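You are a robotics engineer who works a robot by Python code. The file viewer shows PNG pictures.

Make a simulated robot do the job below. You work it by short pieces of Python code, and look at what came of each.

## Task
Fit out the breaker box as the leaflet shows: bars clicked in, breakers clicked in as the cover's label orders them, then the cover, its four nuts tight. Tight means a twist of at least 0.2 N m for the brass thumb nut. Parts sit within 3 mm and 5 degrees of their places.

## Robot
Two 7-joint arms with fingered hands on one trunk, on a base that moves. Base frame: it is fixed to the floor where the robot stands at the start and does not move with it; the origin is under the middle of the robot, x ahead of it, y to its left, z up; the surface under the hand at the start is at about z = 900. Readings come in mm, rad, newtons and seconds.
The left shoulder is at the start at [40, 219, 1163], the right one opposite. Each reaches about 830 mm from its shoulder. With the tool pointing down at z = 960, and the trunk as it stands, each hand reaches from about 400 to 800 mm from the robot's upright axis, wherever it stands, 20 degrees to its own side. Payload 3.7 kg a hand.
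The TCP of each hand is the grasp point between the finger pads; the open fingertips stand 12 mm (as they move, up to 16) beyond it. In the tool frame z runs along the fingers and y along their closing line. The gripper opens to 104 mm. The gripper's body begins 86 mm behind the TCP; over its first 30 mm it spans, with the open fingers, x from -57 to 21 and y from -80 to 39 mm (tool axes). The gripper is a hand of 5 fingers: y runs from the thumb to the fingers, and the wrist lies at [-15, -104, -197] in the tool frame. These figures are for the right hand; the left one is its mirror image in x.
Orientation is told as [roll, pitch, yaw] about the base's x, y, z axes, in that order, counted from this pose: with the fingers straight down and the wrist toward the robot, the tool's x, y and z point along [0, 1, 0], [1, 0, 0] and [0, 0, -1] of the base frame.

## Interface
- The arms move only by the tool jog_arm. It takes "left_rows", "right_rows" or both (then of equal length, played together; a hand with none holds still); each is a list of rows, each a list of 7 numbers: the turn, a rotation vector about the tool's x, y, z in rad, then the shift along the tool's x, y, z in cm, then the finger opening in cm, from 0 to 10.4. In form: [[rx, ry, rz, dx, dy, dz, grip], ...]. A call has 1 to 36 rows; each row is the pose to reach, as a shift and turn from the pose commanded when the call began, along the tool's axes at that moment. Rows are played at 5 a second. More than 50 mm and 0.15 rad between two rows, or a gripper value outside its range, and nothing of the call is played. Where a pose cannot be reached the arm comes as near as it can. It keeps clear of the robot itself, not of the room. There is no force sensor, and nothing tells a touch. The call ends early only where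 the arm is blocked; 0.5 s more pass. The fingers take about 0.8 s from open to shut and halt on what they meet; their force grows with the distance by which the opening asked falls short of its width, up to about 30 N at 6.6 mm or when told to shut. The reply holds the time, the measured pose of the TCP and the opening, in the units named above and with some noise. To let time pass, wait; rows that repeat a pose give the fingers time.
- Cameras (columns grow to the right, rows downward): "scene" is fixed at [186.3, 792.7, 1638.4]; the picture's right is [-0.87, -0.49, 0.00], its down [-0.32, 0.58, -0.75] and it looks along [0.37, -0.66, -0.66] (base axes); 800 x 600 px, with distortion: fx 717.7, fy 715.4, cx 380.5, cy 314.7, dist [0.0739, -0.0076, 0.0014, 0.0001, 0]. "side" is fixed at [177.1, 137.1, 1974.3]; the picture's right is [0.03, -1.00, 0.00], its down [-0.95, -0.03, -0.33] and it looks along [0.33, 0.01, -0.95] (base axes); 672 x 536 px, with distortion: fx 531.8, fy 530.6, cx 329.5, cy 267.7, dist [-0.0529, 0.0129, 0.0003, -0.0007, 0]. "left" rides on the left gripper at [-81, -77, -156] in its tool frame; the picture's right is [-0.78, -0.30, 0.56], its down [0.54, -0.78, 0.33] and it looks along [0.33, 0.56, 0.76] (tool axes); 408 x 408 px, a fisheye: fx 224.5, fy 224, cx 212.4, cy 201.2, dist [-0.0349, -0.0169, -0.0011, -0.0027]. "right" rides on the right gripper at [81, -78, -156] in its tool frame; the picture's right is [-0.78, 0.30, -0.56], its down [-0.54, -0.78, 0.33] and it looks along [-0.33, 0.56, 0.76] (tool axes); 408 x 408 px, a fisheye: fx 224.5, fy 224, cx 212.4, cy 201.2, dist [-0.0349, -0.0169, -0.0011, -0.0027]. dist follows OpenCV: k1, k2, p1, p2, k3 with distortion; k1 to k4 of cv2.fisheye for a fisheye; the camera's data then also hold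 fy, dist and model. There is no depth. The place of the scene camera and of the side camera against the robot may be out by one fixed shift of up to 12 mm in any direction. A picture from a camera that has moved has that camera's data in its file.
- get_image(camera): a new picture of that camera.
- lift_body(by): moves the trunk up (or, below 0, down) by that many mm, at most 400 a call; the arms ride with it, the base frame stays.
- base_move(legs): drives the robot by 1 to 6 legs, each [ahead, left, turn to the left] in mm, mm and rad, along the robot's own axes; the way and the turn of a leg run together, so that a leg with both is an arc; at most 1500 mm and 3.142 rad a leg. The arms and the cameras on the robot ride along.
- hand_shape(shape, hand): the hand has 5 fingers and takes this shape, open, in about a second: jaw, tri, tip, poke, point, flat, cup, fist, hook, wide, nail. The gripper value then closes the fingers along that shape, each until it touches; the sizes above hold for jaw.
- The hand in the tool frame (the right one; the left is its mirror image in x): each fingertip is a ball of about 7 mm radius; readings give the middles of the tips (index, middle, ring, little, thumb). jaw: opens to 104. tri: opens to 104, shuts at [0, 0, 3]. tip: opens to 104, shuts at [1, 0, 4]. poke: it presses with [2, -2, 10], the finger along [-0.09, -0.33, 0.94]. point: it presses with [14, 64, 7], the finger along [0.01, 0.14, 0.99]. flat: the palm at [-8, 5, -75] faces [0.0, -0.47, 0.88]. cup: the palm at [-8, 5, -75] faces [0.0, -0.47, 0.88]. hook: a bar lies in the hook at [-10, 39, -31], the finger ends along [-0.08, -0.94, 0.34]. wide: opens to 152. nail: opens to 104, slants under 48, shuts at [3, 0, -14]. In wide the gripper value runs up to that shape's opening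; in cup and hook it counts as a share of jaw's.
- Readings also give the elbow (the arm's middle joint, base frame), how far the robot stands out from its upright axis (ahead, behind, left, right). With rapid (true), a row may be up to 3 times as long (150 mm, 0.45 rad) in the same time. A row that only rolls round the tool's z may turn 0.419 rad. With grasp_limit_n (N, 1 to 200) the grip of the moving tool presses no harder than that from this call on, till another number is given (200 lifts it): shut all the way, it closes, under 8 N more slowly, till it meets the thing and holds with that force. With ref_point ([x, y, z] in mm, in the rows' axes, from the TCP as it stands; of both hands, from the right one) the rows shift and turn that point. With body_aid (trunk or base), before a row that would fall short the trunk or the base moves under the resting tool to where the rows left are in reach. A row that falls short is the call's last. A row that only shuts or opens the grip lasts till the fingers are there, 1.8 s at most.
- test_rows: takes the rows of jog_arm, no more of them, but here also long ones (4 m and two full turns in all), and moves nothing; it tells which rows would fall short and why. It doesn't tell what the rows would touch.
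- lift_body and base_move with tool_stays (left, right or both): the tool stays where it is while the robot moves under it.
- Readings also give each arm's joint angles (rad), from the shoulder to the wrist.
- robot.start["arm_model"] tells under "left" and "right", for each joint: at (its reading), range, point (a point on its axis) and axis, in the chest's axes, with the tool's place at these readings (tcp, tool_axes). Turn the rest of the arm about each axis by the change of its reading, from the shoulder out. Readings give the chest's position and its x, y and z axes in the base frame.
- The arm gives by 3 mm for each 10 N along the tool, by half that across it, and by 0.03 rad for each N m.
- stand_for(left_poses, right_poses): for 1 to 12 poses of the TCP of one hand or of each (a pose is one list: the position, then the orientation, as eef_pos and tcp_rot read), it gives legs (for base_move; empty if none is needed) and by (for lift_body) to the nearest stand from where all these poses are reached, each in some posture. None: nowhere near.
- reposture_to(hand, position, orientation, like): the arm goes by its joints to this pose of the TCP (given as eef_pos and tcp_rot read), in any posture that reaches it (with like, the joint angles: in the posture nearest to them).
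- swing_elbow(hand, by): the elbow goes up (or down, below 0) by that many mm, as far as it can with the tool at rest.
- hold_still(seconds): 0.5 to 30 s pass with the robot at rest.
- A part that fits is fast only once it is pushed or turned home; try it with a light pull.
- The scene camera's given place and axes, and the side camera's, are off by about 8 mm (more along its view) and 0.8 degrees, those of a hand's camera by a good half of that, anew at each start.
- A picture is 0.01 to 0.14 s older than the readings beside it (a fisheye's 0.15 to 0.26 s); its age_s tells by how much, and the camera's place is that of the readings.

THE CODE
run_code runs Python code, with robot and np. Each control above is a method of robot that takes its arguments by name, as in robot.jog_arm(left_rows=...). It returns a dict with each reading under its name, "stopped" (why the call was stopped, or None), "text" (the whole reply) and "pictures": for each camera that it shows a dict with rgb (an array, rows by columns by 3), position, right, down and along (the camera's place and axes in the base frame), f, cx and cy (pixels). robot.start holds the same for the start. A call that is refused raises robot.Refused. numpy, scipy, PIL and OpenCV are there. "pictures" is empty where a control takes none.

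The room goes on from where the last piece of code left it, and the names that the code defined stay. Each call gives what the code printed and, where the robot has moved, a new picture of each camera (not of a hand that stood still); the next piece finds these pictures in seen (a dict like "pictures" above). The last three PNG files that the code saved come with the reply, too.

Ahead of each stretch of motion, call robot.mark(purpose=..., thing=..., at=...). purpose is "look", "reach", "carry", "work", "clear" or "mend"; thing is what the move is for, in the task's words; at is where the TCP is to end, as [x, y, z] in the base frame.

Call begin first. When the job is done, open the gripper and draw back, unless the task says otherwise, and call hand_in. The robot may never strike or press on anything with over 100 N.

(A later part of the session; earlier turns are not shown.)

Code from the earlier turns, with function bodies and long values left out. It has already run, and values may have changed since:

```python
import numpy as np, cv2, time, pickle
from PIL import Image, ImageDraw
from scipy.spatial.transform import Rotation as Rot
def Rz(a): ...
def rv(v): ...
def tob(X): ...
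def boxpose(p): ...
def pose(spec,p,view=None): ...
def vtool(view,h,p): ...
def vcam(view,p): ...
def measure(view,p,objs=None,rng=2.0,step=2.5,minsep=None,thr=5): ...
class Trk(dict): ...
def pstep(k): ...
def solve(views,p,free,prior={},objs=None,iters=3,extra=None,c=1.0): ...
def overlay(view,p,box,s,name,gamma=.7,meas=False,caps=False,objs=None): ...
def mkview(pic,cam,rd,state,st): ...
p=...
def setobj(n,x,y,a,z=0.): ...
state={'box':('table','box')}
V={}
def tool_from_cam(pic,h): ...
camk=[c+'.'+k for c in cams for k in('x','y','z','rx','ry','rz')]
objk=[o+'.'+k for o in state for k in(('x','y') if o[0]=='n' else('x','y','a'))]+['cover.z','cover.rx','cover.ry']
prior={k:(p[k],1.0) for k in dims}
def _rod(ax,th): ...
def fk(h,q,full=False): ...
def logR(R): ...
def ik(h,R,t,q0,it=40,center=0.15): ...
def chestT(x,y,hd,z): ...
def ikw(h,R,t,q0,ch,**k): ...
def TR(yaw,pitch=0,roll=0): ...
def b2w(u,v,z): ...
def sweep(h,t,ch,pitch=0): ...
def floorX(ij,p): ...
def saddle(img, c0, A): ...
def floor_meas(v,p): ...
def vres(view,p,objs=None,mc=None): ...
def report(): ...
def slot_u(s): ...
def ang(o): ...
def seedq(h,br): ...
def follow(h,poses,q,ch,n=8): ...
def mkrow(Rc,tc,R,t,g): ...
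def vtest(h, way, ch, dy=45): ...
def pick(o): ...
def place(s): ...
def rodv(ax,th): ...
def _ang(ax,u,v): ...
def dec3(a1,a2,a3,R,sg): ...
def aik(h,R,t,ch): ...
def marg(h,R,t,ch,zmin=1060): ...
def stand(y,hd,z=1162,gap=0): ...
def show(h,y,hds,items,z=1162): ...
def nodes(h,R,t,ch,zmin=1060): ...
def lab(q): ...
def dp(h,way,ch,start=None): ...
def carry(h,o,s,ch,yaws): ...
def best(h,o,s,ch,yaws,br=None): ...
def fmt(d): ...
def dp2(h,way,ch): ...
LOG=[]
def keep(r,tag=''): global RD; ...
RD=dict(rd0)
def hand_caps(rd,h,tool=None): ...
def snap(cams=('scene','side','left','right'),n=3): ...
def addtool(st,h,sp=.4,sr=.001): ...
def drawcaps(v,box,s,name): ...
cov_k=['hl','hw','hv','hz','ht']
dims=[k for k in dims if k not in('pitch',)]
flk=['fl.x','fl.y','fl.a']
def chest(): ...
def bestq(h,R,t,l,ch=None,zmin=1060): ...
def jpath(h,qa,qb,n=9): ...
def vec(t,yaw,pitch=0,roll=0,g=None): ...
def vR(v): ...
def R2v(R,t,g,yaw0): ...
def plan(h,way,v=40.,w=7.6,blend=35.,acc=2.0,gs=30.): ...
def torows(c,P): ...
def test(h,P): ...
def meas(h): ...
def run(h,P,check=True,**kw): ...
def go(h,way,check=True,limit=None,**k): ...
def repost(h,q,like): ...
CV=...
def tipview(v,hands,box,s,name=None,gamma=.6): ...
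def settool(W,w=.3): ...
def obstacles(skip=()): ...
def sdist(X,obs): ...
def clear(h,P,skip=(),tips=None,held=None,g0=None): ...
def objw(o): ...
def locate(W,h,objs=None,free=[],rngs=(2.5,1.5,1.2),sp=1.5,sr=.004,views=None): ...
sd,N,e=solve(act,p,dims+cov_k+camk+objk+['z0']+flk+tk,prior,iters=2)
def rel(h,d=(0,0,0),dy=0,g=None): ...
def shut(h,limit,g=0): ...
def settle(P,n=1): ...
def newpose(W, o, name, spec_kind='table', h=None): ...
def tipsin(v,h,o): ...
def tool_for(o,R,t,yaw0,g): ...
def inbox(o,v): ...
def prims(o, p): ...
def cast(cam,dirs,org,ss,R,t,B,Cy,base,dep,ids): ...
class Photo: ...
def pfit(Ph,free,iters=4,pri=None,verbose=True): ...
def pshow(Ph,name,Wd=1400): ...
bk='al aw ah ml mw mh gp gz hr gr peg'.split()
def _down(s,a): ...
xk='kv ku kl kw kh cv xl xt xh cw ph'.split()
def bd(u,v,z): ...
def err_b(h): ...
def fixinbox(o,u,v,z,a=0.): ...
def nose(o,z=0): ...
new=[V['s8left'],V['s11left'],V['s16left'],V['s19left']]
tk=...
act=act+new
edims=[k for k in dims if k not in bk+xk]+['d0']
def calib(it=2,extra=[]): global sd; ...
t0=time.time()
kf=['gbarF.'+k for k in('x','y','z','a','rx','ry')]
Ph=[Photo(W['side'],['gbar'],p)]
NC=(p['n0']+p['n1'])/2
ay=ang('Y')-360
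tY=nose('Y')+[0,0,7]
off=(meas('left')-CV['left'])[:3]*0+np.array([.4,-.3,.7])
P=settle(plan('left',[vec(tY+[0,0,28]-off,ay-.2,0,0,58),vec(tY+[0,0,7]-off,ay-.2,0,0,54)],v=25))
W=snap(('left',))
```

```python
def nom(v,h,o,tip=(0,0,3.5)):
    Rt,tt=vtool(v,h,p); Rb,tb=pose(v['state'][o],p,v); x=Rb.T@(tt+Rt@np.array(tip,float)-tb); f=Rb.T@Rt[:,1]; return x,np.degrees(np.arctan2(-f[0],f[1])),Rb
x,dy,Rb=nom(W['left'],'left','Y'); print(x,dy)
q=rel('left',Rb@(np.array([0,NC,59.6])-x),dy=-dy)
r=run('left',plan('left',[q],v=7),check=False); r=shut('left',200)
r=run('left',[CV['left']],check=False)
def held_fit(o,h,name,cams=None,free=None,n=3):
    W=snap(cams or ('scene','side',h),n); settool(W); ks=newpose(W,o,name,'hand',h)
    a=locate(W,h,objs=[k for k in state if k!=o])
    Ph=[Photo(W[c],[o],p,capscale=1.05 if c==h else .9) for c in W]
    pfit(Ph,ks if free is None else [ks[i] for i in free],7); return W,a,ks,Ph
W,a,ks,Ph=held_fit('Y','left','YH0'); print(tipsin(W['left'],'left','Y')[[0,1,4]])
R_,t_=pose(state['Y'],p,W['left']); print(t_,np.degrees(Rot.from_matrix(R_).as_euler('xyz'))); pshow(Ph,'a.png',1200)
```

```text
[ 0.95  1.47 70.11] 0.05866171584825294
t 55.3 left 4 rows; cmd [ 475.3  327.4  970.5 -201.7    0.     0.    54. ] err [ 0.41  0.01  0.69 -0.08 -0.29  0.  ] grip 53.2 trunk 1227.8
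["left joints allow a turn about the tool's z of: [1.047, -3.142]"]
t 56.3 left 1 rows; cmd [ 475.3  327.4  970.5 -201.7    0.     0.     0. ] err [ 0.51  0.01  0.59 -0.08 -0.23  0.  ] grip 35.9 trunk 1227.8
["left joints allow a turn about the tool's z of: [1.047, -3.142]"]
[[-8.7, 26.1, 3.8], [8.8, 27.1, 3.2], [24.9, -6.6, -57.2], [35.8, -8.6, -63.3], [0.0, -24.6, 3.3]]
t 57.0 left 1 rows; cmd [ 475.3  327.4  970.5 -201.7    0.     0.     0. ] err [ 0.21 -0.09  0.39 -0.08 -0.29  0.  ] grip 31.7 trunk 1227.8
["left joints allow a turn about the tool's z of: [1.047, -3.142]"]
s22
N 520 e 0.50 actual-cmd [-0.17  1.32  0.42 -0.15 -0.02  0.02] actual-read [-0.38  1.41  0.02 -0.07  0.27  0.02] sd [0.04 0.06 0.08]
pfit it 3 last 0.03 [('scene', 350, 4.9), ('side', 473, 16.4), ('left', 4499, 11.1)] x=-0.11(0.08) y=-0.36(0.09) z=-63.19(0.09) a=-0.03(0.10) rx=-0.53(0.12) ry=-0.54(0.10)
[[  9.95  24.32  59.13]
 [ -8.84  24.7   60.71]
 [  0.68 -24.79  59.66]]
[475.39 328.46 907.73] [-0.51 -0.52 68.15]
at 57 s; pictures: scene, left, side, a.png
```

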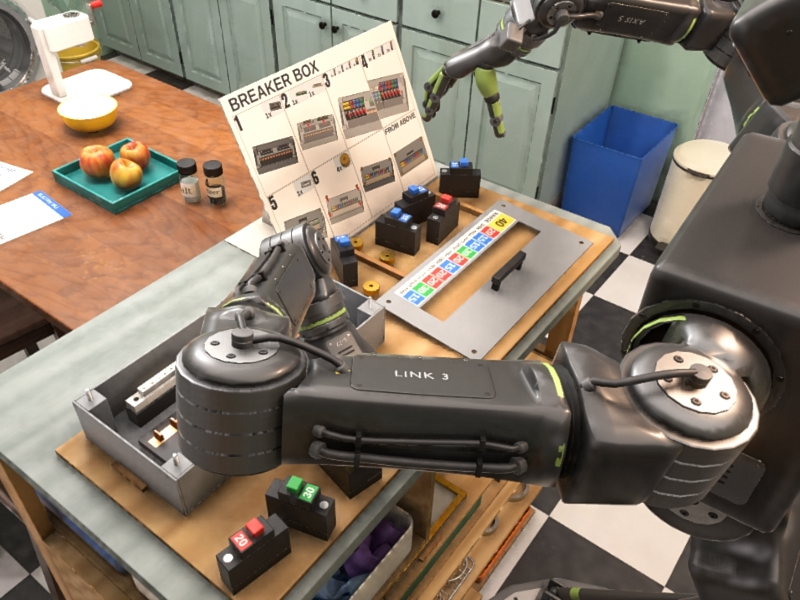

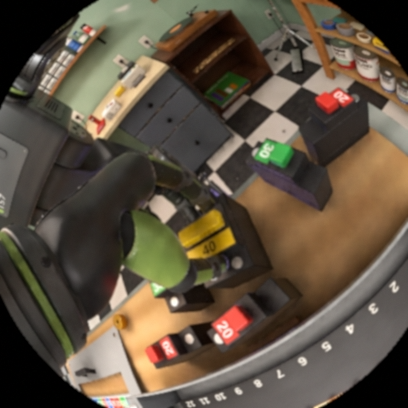

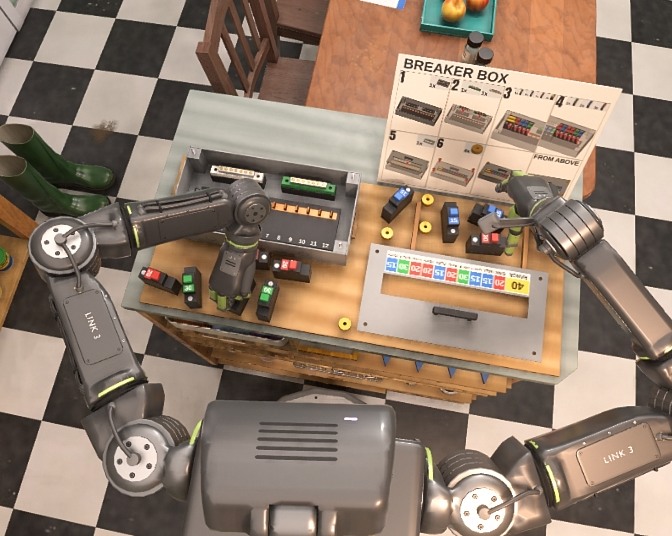

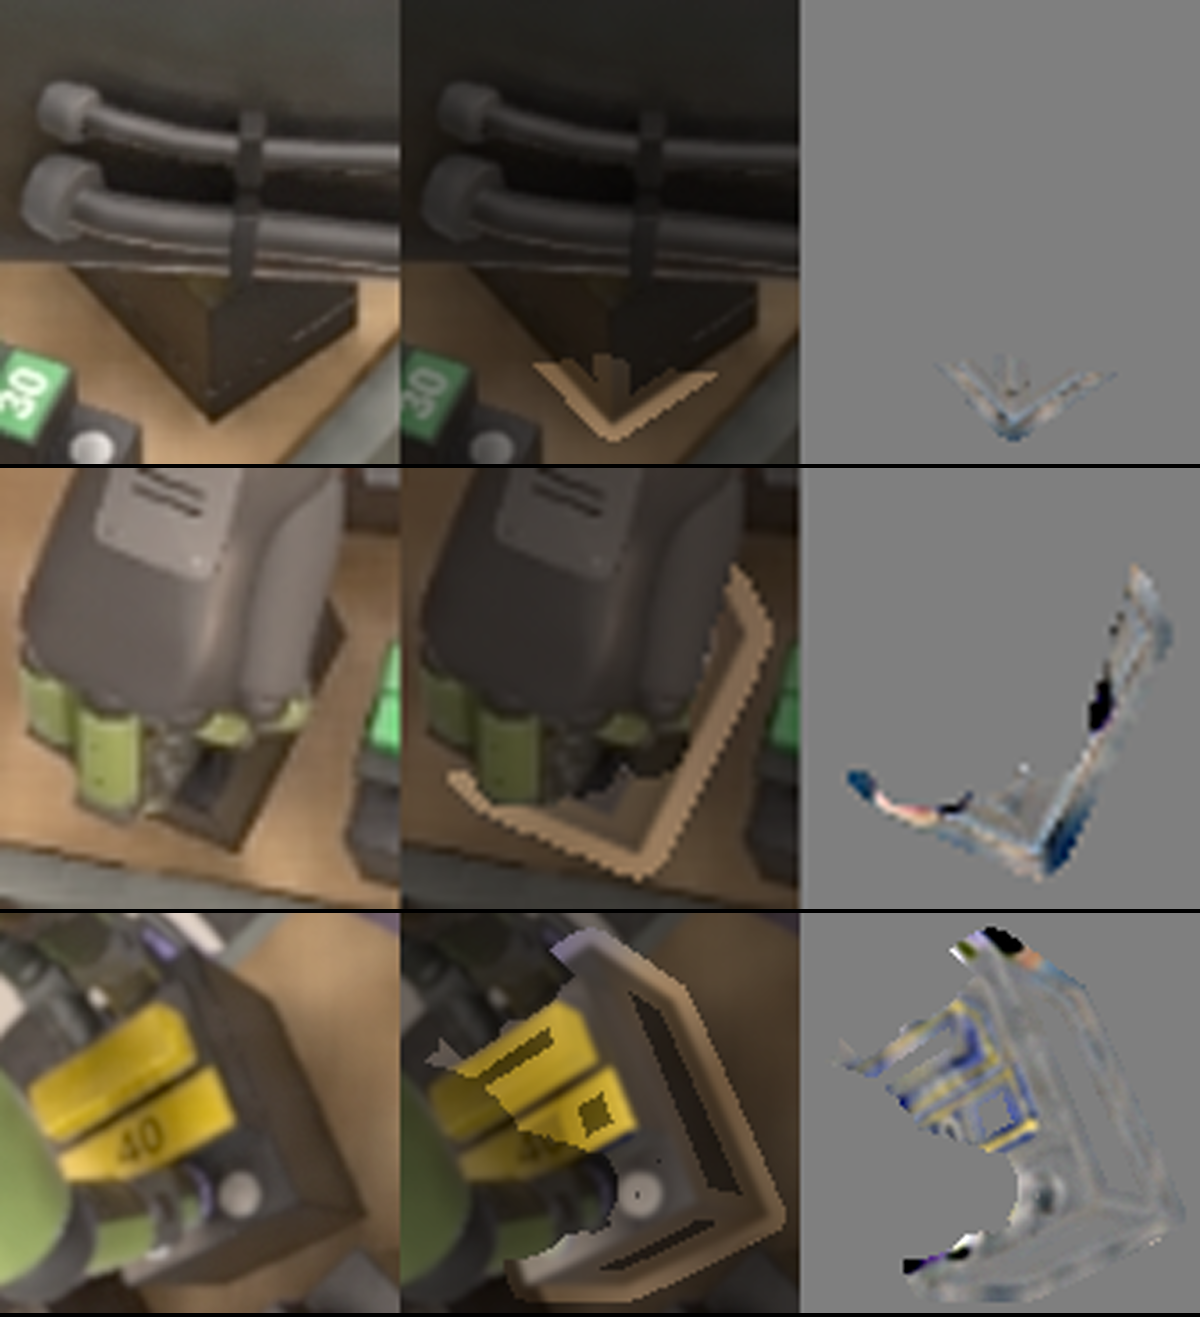

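```python
rk='bw bl bh nw n0 n1 nh tw t0 t1 th lw l0 l1 sy sz sr'.split()
for k in rk: prior[k]=(p[k],1.)
Ph=[Photo(V['s0scene'],['R1','G1'],p),Photo(V['s0scene'],['R2','R3','G2','Y'],p),Photo(V['s11left'],['R1'],p),Photo(V['s11left'],['G1'],p),Photo(V['s1side'],['R1','G1','Y','G2','R2','R3'],p)]
t0=time.time(); pfit(Ph,rk,3); print(time.time()-t0)
def rectify(v,o,face,s=9,lo=0,hi=90):
    R,t=pose(v['state'][o],p,v); cam=vcam(v,p); a,b=np.meshgrid(np.arange(-42,42,1/s),np.arange(76,-4,-1/s))
    X=np.stack([np.full_like(a,face),a,b],-1)@R.T+t; u=cam.proj(X).astype(np.float32)
    im=cv2.remap(v['rgb'],u[...,0],u[...,1],cv2.INTER_CUBIC).astype(float); return np.clip((im-lo)/(hi-lo)*255,0,255).astype(np.uint8)
ims=[rectify(V['s11left'],'R1',12,8,10,60),rectify(V['s12left'],'R1',12,8,10,60),rectify(V['s0scene'],'R1',12,8,20,80),rectify(V['s0scene'],'G1',-12,8,20,80)]
Image.fromarray(np.vstack([np.hstack(ims[:2]),np.hstack(ims[2:])])).save('a.png')
```

```text
pfit it 2 last 0.28 [('scene', 6300, 9.2), ('scene', 9983, 9.0), ('left', 7730, 6.8), ('left', 7338, 5.7), ('side', 6955, 10.1)] bw=24.03(0.03) bl=75.34(0.03) bh=49.36(0.03) nw=23.56(0.05) n0=-20.48(0.03) n1=20.89(0.04) nh=63.48(0.02) tw=15.79(0.04) t0=-1.50(0.03) t1=11.74(0.02) th=73.04(0.02) lw=21.41(0.06) l0=-19.66(0.03) l1=-4.93(0.03) sy=-30.02(0.02) sz=1.34(0.04) sr=5.05(0.02)
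54.72011637687683
at 57 s; pictures: a.png
```

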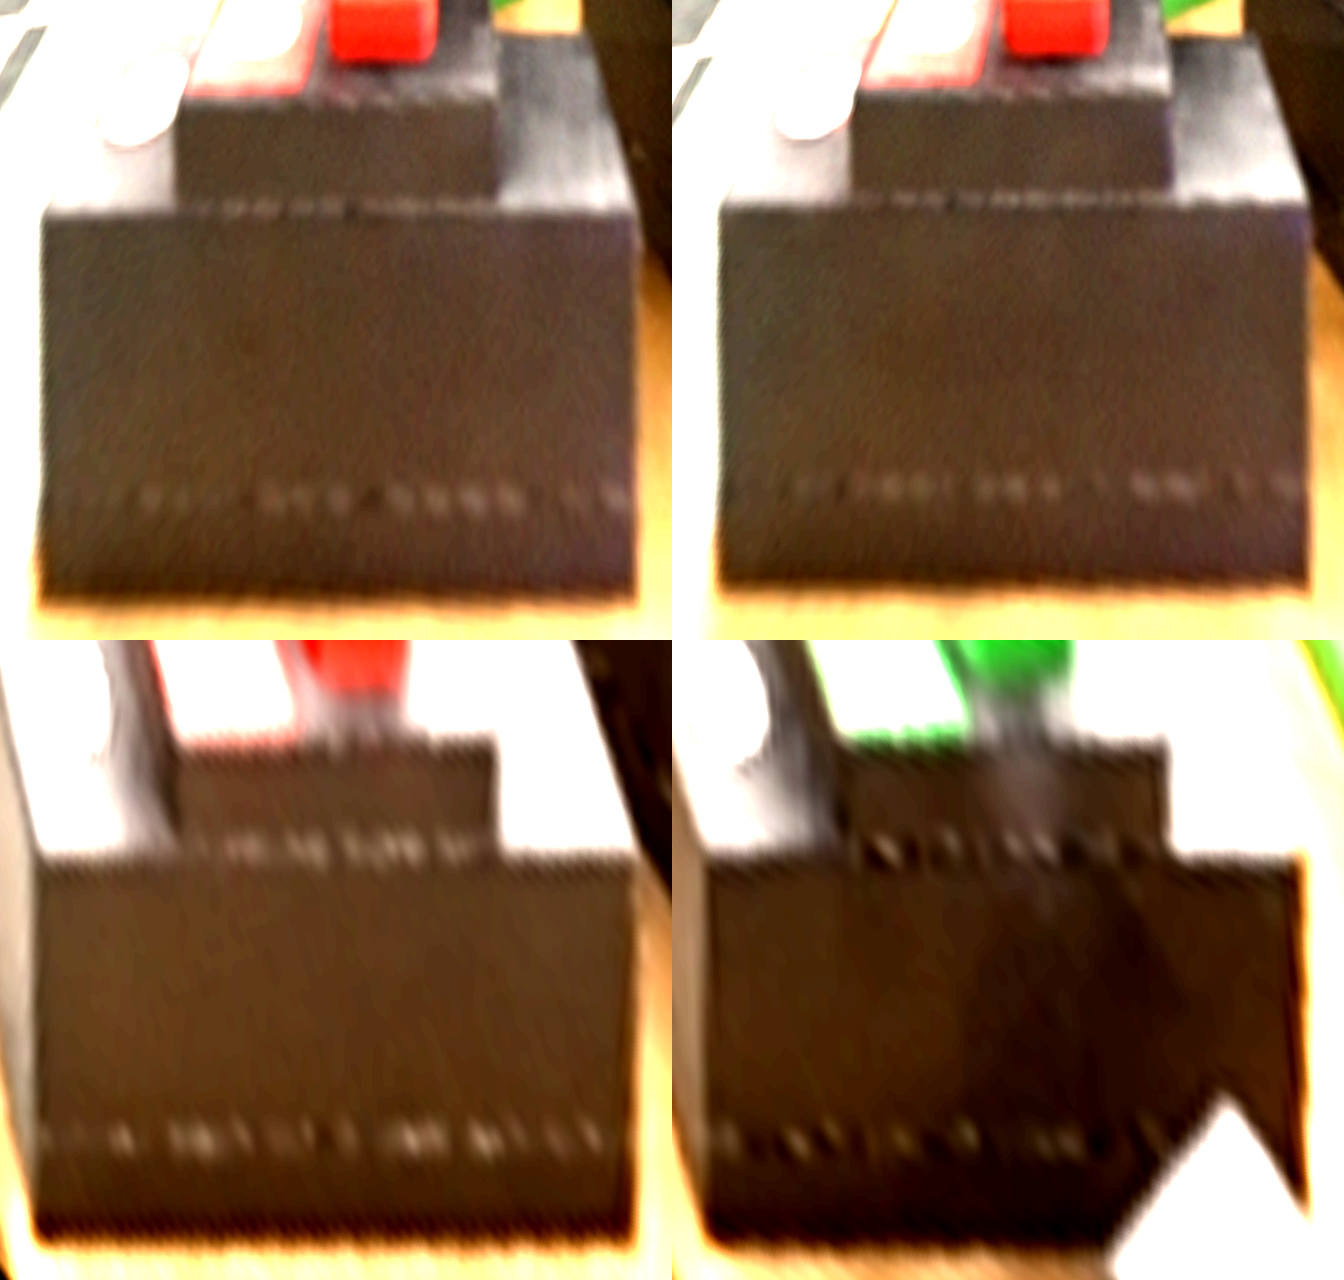

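```python
pfit(Ph2:=[Photo(W[c],['Y'],p,capscale=1.05 if c=='left' else .9) for c in W],ks,4)
p[ks[4]]=0.;p[ks[5]]=0.
VB=-15.6; Rbx,tbx=boxpose(p); BY=np.degrees(p['box.a'])+90
qh=tool_for('Y',Rbx,b2w(slot_u(1.5),VB,31.5),-9,0); print(qh); c=CV['left']
robot.mark(purpose='carry',thing='yellow 40 A breaker',at=[float(x) for x in (qh[:3]-[0,0,19]).round()])
way=[vec(c[:3]+[0,0,92],c[3]+3),np.r_[qh[:2],c[2]+92,qh[3]-3,qh[4:]],qh]
P=settle(plan('left',way,v=30,blend=22,w=8.2)); clear('left',P,held='Y')
r=run('left',P); print(RD['left_fingertips'],RD['left_joint angles'],RD['left_elbow'])
W,a,ks,Ph=held_fit('Y','left','YH1'); inbox('Y',W['left']); pshow(Ph,'a.png',1200)
overlay(W['left'],p,(150,130,350,340),5,'b.png',caps=True,gamma=.5)
```

```text
pfit it 1 last 0.02 [('scene', 352, 4.9), ('side', 475, 16.4), ('left', 4514, 10.9)] x=-0.13(0.08) y=-0.28(0.10) z=-63.19(0.10) a=-0.10(0.10) rx=-0.38(0.13) ry=-0.56(0.10)
[ 673.59  403.   1002.61   -8.96    0.      0.      0.  ]
clear(30 rows): HELD-box 8.1@28, HELD-board 8.4@0
t 64.2 left 30 rows; cmd [ 673.6  403.  1002.6   -9.     0.     0.     0. ] err [0.41 0.5  2.19 0.19 0.23 0.06] grip 31.1 trunk 1222.9
["left joints allow a turn about the tool's z of: [2.269, -2.793]"]
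[[-9.3, 24.5, 4.2], [9.2, 24.4, 3.8], [25.2, -4.4, -66.3], [36.6, -3.8, -70.8], [-0.8, -24.4, 3.3]] [1.955, 1.019, -2.15, 1.775, 1.216, -0.812, 0.885] [353.3, 620.6, 1280.2]
s23
N 601 e 0.47 actual-cmd [ 0.62  1.25 -0.16  0.11  0.33 -0.21] actual-read [ 0.21  0.75 -2.35 -0.08  0.1  -0.27] sd [0.08 0.09 0.11]
pfit it 6 last 0.04 [('scene', 192, 7.6), ('side', 589, 7.8), ('left', 4522, 6.2)] x=1.10(0.09) y=-1.04(0.11) z=-62.68(0.12) a=1.20(0.10) rx=-0.22(0.09) ry=-0.87(0.09)
Y in box: uvz [-126.87  -16.3    31.86] rot [-0.56 -1.07  1.43]
at 64 s; pictures: scene, left, side, a.png, b.png
```

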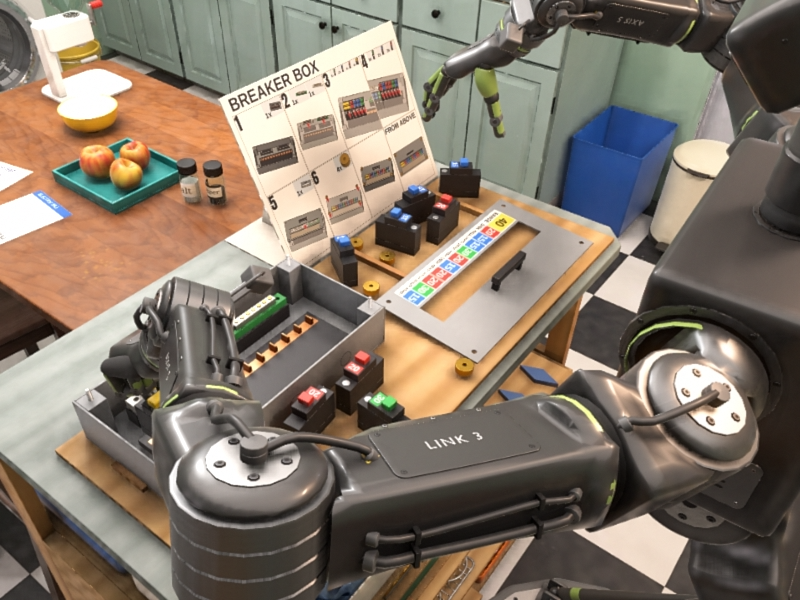

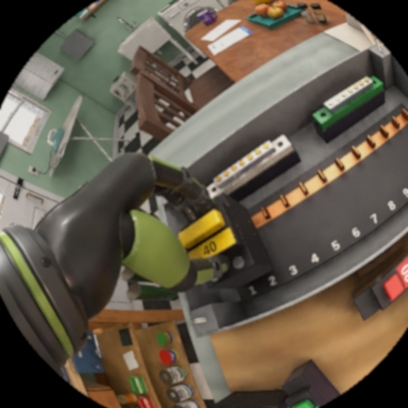

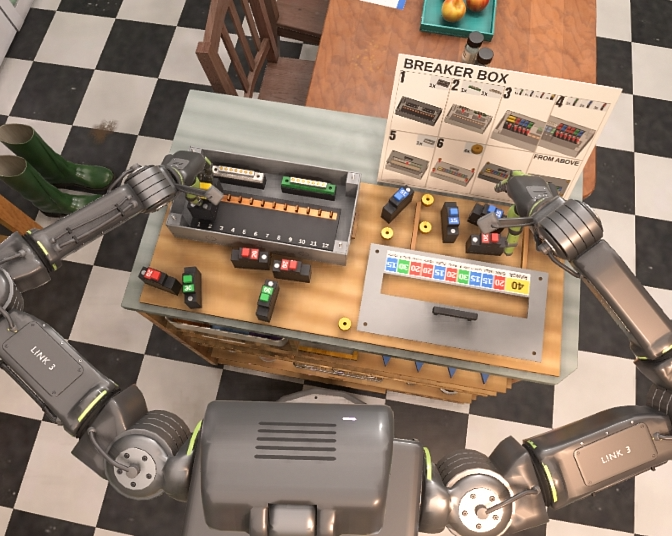

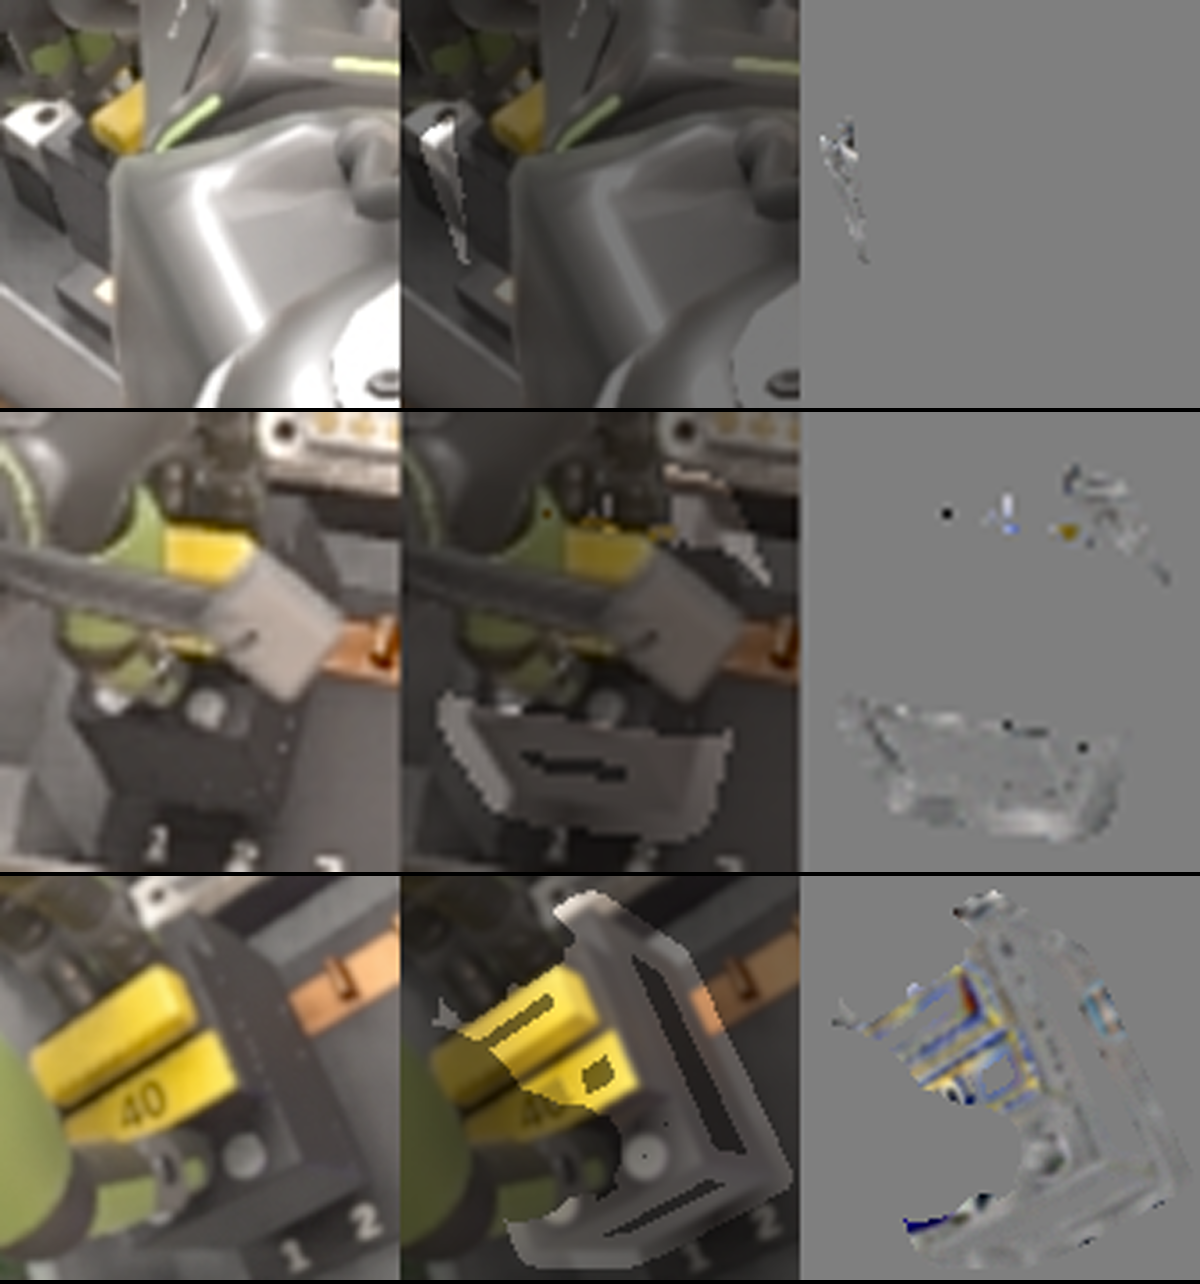

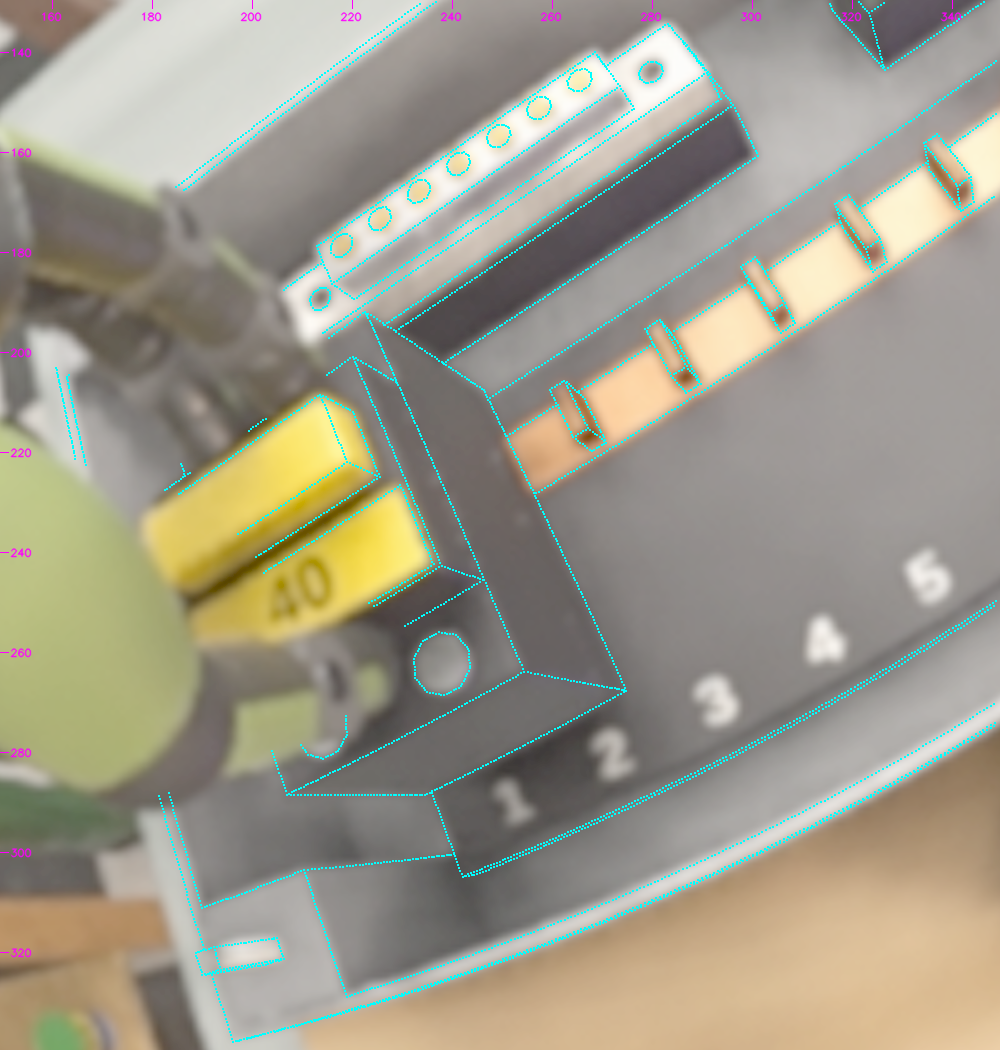

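```python
def aim(h,o,v,u,vv,z,bias=(0,0),tilt=1.,piv=50.,yaw=0.):
    R,t=pose(v['state'][o],p,v); Rb,tb=boxpose(p)
    c=t+R@[0,0,piv]; R=R@rv(np.radians([-bias[0],-bias[1],0])); t=c-R@[0,0,piv]
    w=logR((Rb@Rz(yaw))@R.T); w[:2]*=tilt; dR=rv(w); tt=b2w(u,vv,z)
    q=CV[h]; return R2v(dR@vR(q),tt+dR@(q[:3]-t),q[6],q[3])
q1=aim('left','Y',W['left'],slot_u(1.5),VB,28.5,(-.35,-.5)); q2=q1.copy(); q2[2]-=7; print(q1-CV['left'])
r=run('left',settle(np.vstack([plan('left',[q1],v=3)[:],[q1+[0,0,-3.5,0,0,0,0],q2]])),check=False); print(err_b('left'))
W,a,ks,Ph=held_fit('Y','left','YH2',cams=('side','left')); inbox('Y',W['left']);
```

```text
[ 0.01 -0.97 -3.36 -1.43 -0.19  0.58  0.  ]
t 65.7 left 7 rows; cmd [673.6 402.  992.2 -10.4  -0.2   0.6   0. ] err [ 1.59 -0.62  0.25 -0.21 -0.26 -0.12] grip 31.1 trunk 1222.9
["left joints allow a turn about the tool's z of: [2.269, -2.967]"]
[0.37 1.67 0.25]
s24
N 608 e 0.49 actual-cmd [ 1.31  0.31  2.63 -0.04 -0.1  -0.18] actual-read [-0.28  0.93  2.38  0.18  0.16 -0.06] sd [0.07 0.08 0.11]
pfit it 6 last 0.06 [('side', 586, 12.6), ('left', 4638, 5.2)] x=1.03(0.09) y=-0.43(0.11) z=-62.79(0.13) a=1.20(0.10) rx=0.31(0.09) ry=-0.96(0.10)
Y in box: uvz [-125.83  -14.02   24.16] rot [ 0.62 -0.56 -0.17]
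at 66 s; pictures: scene, left, side
```

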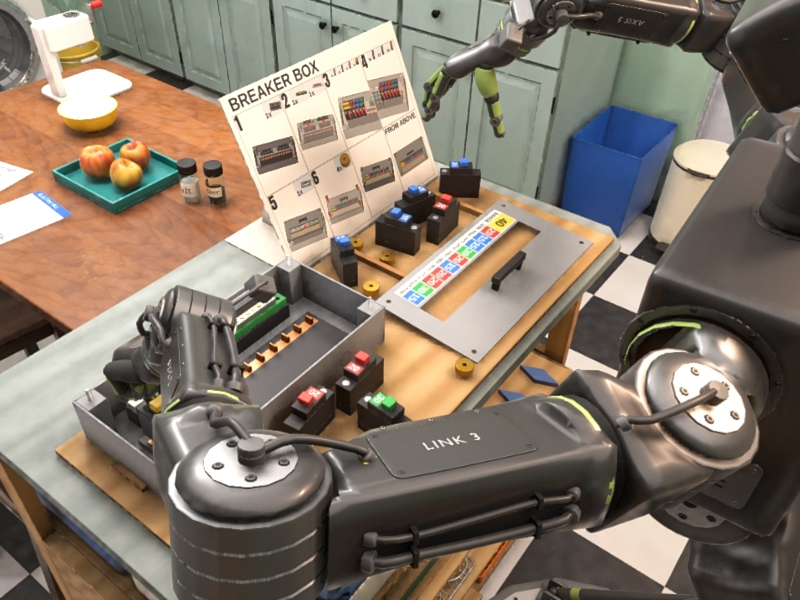

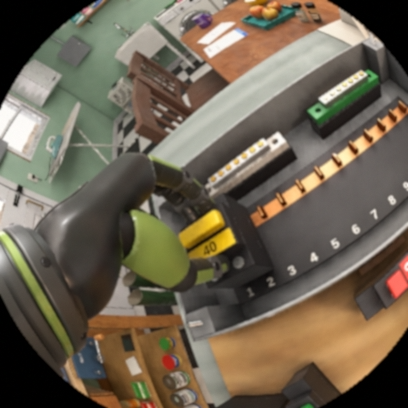

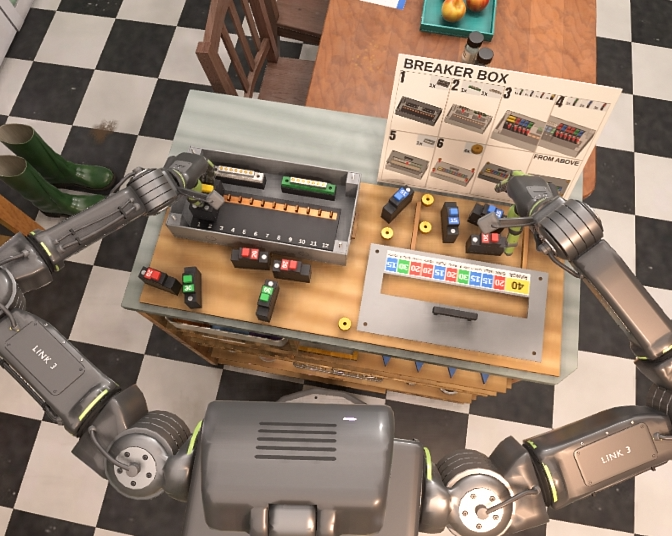

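```python
for st in('s23','s24'):
    v=V[st+'left']; kk=addtool(st,'left',3,.01); ob=[k for k in state if k!='Y']
    for rng in(3,1.5,1.2):
        measure(v,p,rng=rng,objs=ob); sd_,N,e=solve([v],p,kk,prior,objs=ob,iters=3)
    print(st,N,e,R2v(*vtool(v,'left',p),0,0),v['rd']['left_eef_pos'],tool_from_cam(v['c0'].p,'left')[1],v['rd']['cmd']['left'] if 'cmd' in v['rd'] else '')
    print('   ',v['rd']['left_joint angles'],v['rd']['chest position'])
    Ph_=[Photo(v,['box','wbar','gbar'],p,roi=(200,70,400,340),dyn=['box','wbar','gbar','Y'])]
    pfit(Ph_,kk,3); print(R2v(*vtool(v,'left',p),0,0))
overlay(V['s24left'],p,(150,60,408,340),4.5,'b.png',caps=True,gamma=.6,meas=True)
```

```text
s23 597 0.46607716483141487 [ 674.23  404.3  1002.4    -8.85    0.33   -0.24    0.  ] [674.0, 403.5, 1004.8] [ 673.81  402.26 1003.51] 
    [1.955, 1.019, -2.15, 1.775, 1.216, -0.812, 0.885] [99.5, 160.3, 1222.9]
pfit it 2 last 0.13 [('left', 21901, 7.0)] x=0.18(0.05) y=0.74(0.05) z=-1.73(0.08) rx=-0.12(0.03) ry=0.22(0.04) rz=0.06(0.02)
[ 674.13  403.87 1002.69   -8.73    0.41   -0.08    0.  ]
s24 610 0.4901153454812018 [674.93 402.36 994.88 -10.43  -0.29   0.39   0.  ] [675.2, 401.4, 992.5] [674.47 402.76 993.72] 
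    [1.929, 1.019, -2.15, 1.775, 1.182, -0.777, 0.878] [99.8, 160.1, 1222.9]
pfit it 1 last 0.03 [('left', 22279, 6.9)] x=0.02(0.04) y=0.47(0.05) z=2.03(0.08) rx=-0.11(0.03) ry=0.32(0.04) rz=0.17(0.02)
[675.   402.28 994.89 -10.41  -0.17   0.34   0.  ]
at 66 s; pictures: b.png
```

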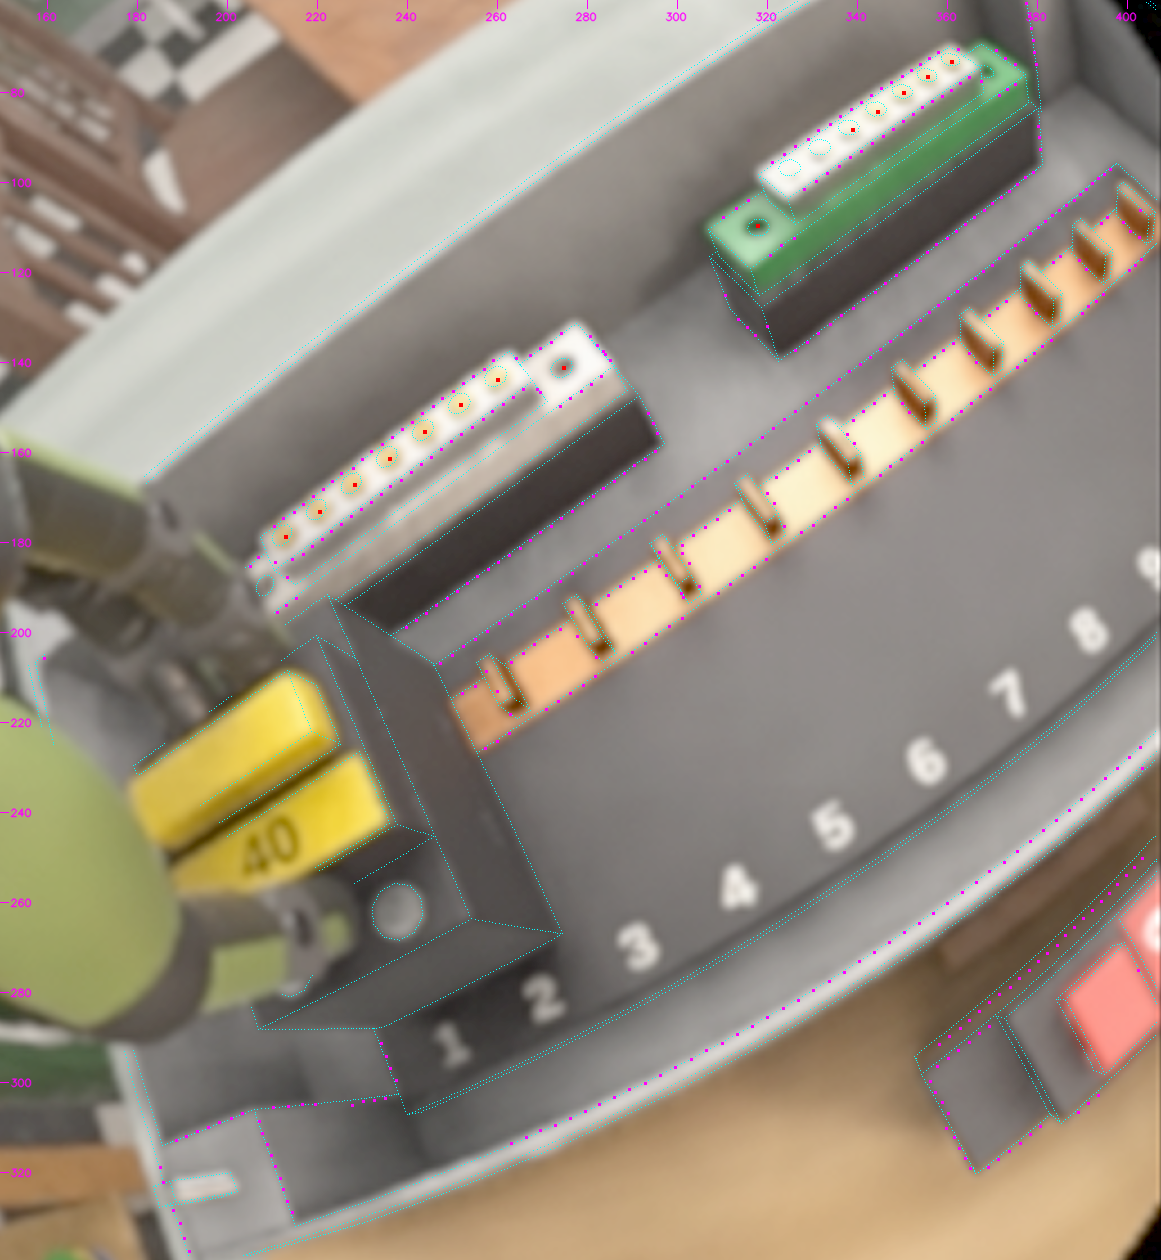

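```python
r=keep(robot.hold_still(seconds=0.5),'hold'); print(err_b('left'))
W,a,ks,Ph=held_fit('Y','left','YH3',cams=('side','left')); inbox('Y',W['left']); print(a)
```

```text
[0.41 1.38 0.25]
s25
N 600 e 0.49 actual-cmd [ 1.55  0.17  0.48 -0.13 -0.3  -0.2 ] actual-read [ 0.25  0.8   0.23 -0.03  0.08 -0.08] sd [0.07 0.08 0.11]
pfit it 5 last 0.02 [('side', 560, 10.7), ('left', 4620, 5.5)] x=0.59(0.09) y=-0.12(0.11) z=-62.80(0.11) a=1.25(0.11) rx=0.60(0.10) ry=-0.53(0.10)
Y in box: uvz [-126.14  -13.24   22.01] rot [ 1.1  -0.16 -0.21]
[675.15 402.2  992.73 -10.51  -0.49   0.38  31.1 ]
at 66 s; pictures: scene, side
```

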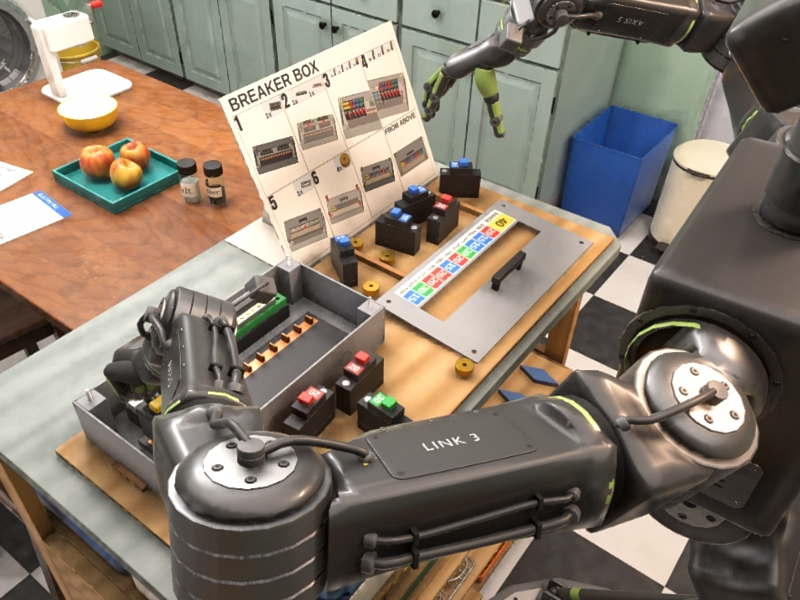

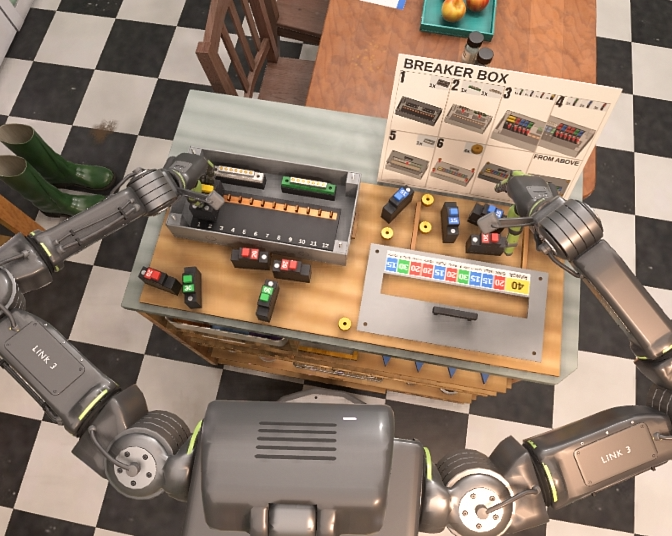

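```python
q1=rel('left',bd(.3,2.6,-1.5)); q2=rel('left',bd(.3,2.6,-6))
r=run('left',settle(plan('left',[q1,q2],v=3,blend=1),2),check=False); print(err_b('left'))
W,a,ks,Ph=held_fit('Y','left','YH4',cams=('side','left')); inbox('Y',W['left']); print(a)
```

```text
t 67.7 left 7 rows; cmd [676.1 401.3 986.2 -10.4  -0.2   0.6   0. ] err [ 0.17  0.18  0.15 -0.1  -0.03 -0.06] grip 31.0 trunk 1222.9
["left joints allow a turn about the tool's z of: [2.269, -2.793]"]
[-0.21  0.14  0.15]
s26
N 596 e 0.49 actual-cmd [ 1.07  0.81 -0.15 -0.13  0.06 -0.18] actual-read [ 0.9   0.63 -0.3  -0.03  0.1  -0.12] sd [0.06 0.08 0.11]
pfit it 6 last 0.11 [('side', 560, 11.5), ('left', 4650, 5.5)] x=0.14(0.10) y=-0.53(0.14) z=-62.77(0.18) a=0.33(0.10) rx=0.19(0.12) ry=-0.60(0.09)
Y in box: uvz [-126.88  -12.     15.42] rot [ 0.32 -0.21 -1.13]
[677.2  402.13 986.1  -10.52  -0.13   0.4   31.  ]
at 68 s; pictures: scene, left, side
```

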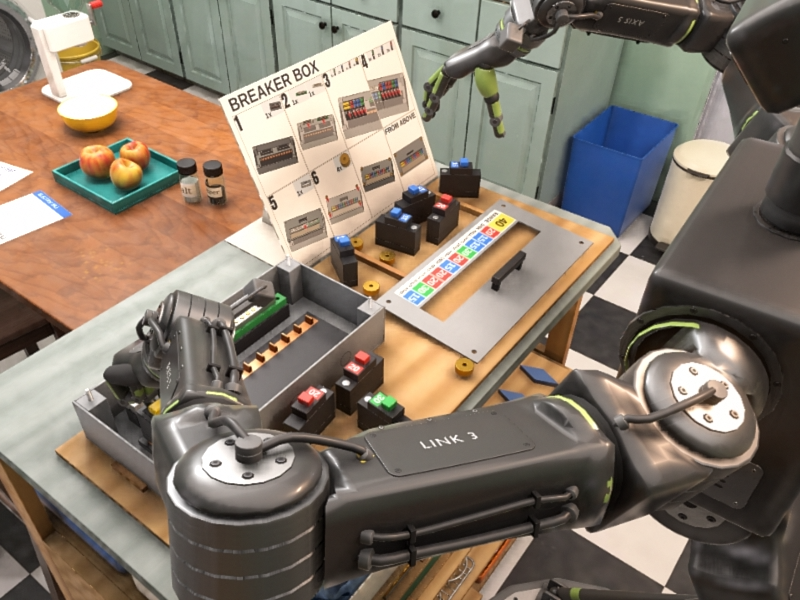

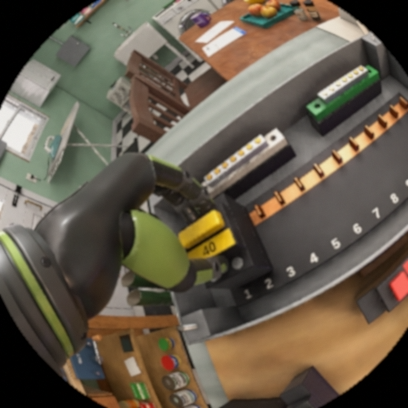

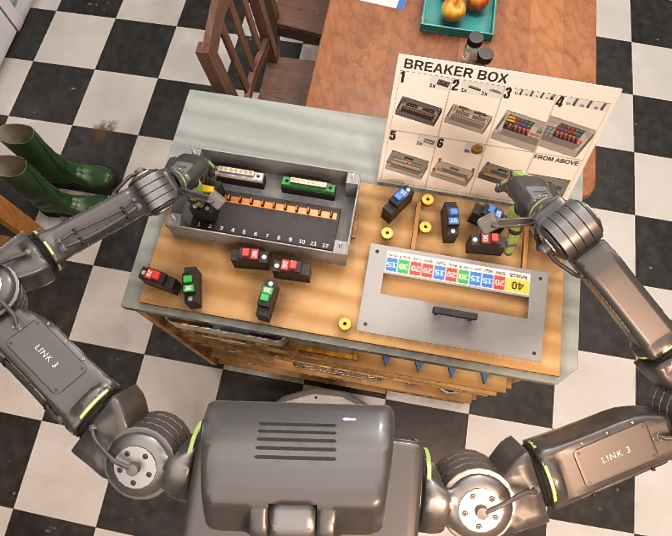

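```python
robot.mark(purpose='work',thing='yellow 40 A breaker: press home',at=[677,402,983])
q1=rel('left',bd(0,.3,-3),dy=.6); q2=rel('left',bd(0,.3,-10),dy=.6)
r=run('left',settle(plan('left',[q1,q2],v=4,blend=1),2),check=False); print(err_b('left'),RD['left_fingertips'])
W,a,ks,Ph=held_fit('Y','left','YH5',cams=('side','left')); inbox('Y',W['left']); print(a); pshow(Ph[1:],'a.png',1300)
```

```text
t 69.2 left 7 rows; cmd [676.4 401.3 976.2  -9.8  -0.2   0.6   0. ] err [-0.12 -0.17  8.45 -0.18 -0.09 -0.12] grip 31.3 trunk 1222.1
["left joints allow a turn about the tool's z of: [2.269, -2.793]"]
[ 0.19 -0.09  8.45] [[-8.9, 24.6, 3.8], [10.3, 25.0, 3.9], [25.2, -4.4, -66.3], [36.6, -3.8, -70.8], [1.2, -26.1, 2.3]]
s27
N 714 e 0.52 actual-cmd [ 1.16  0.2   8.17 -0.15 -0.06 -0.09] actual-read [ 1.28  0.37 -0.28  0.03  0.03  0.03] sd [0.05 0.08 0.1 ]
pfit it 5 last 0.03 [('side', 552, 11.6), ('left', 4708, 5.3)] x=-0.40(0.09) y=-0.84(0.14) z=-62.29(0.14) a=-0.25(0.10) rx=0.08(0.10) ry=-0.48(0.08)
Y in box: uvz [-126.93  -11.69   14.21] rot [ 0.33  0.01 -1.12]
[677.58 401.47 984.42  -9.94  -0.26   0.49  31.3 ]
at 69 s; pictures: scene, side, a.png
```

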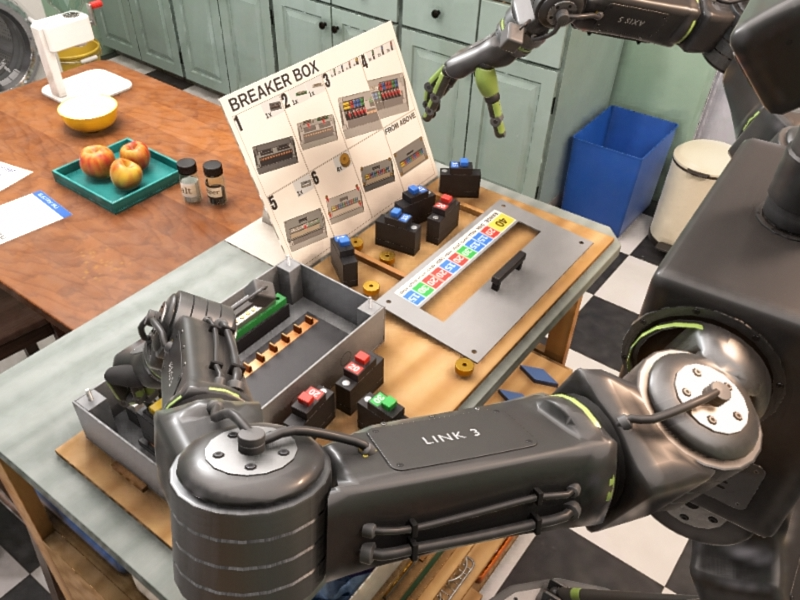

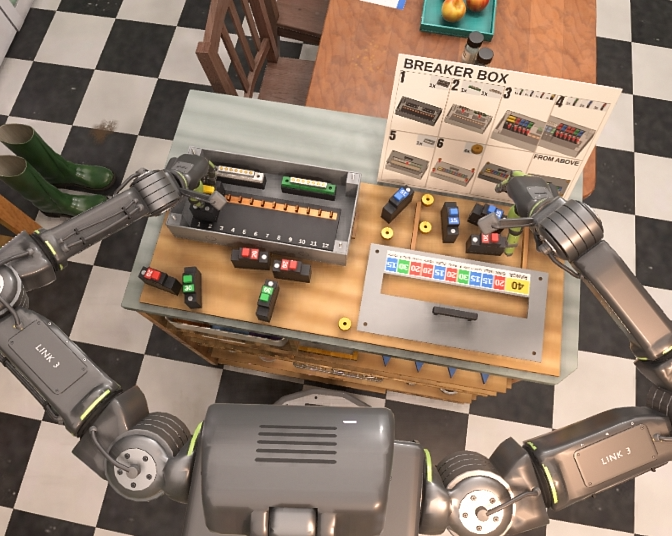

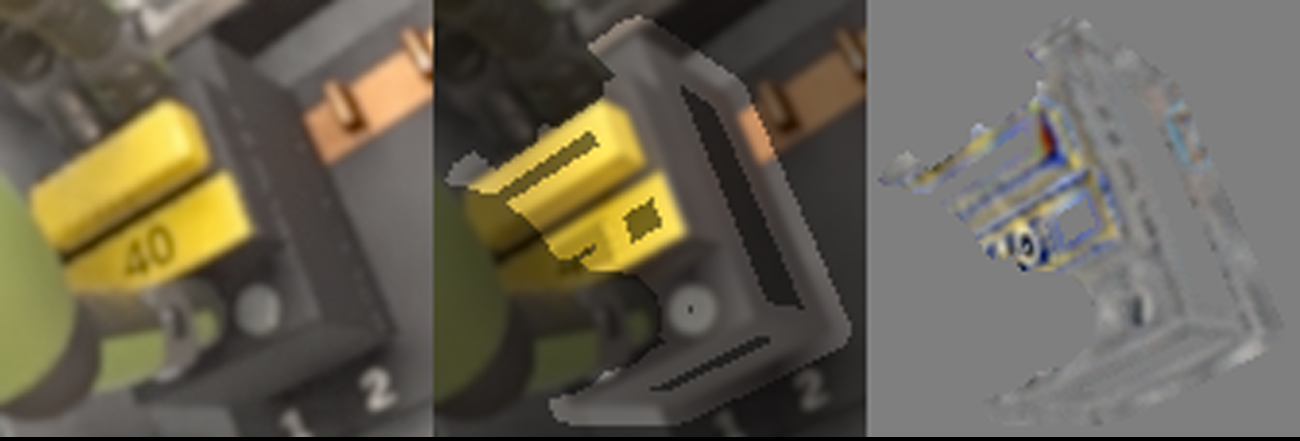

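```python
z_seat=a[2]
q=CV['left'].copy(); q[2]=z_seat+2.6
r=run('left',settle(plan('left',[q],v=7),2),check=False); print(err_b('left'),RD['left_fingertips'])
W,a,ks,Ph=held_fit('Y','left','YH6',cams=('side','left')); inbox('Y',W['left']); print(a,'rise',a[2]-z_seat)
```

```text
t 70.5 left 6 rows; cmd [676.4 401.3 987.   -9.8  -0.2   0.6   0. ] err [-0.12  0.73 -1.52 -0.18  0.19 -0.06] grip 31.3 trunk 1222.4
["left joints allow a turn about the tool's z of: [2.269, -2.793]"]
[-0.7  -0.24 -1.52] [[-8.9, 24.6, 3.8], [8.7, 24.5, 4.5], [25.2, -4.4, -66.3], [36.6, -3.8, -70.8], [0.3, -25.4, 3.4]]
s28
N 699 e 0.52 actual-cmd [ 1.19  0.6  -2.07 -0.17  0.2  -0.06] actual-read [ 1.31 -0.12 -0.55  0.01  0.01  0.  ] sd [0.05 0.08 0.1 ]
pfit it 6 last 0.12 [('side', 561, 12.2), ('left', 4653, 5.5)] x=0.14(0.11) y=-0.56(0.14) z=-62.54(0.15) a=-0.32(0.10) rx=0.51(0.11) ry=-0.45(0.10)
Y in box: uvz [-126.83  -11.73   14.49] rot [ 0.49  0.07 -1.21]
[677.61 401.88 984.95  -9.96   0.01   0.52  31.3 ] rise 0.5258828455002913
at 71 s; pictures: scene, side
```

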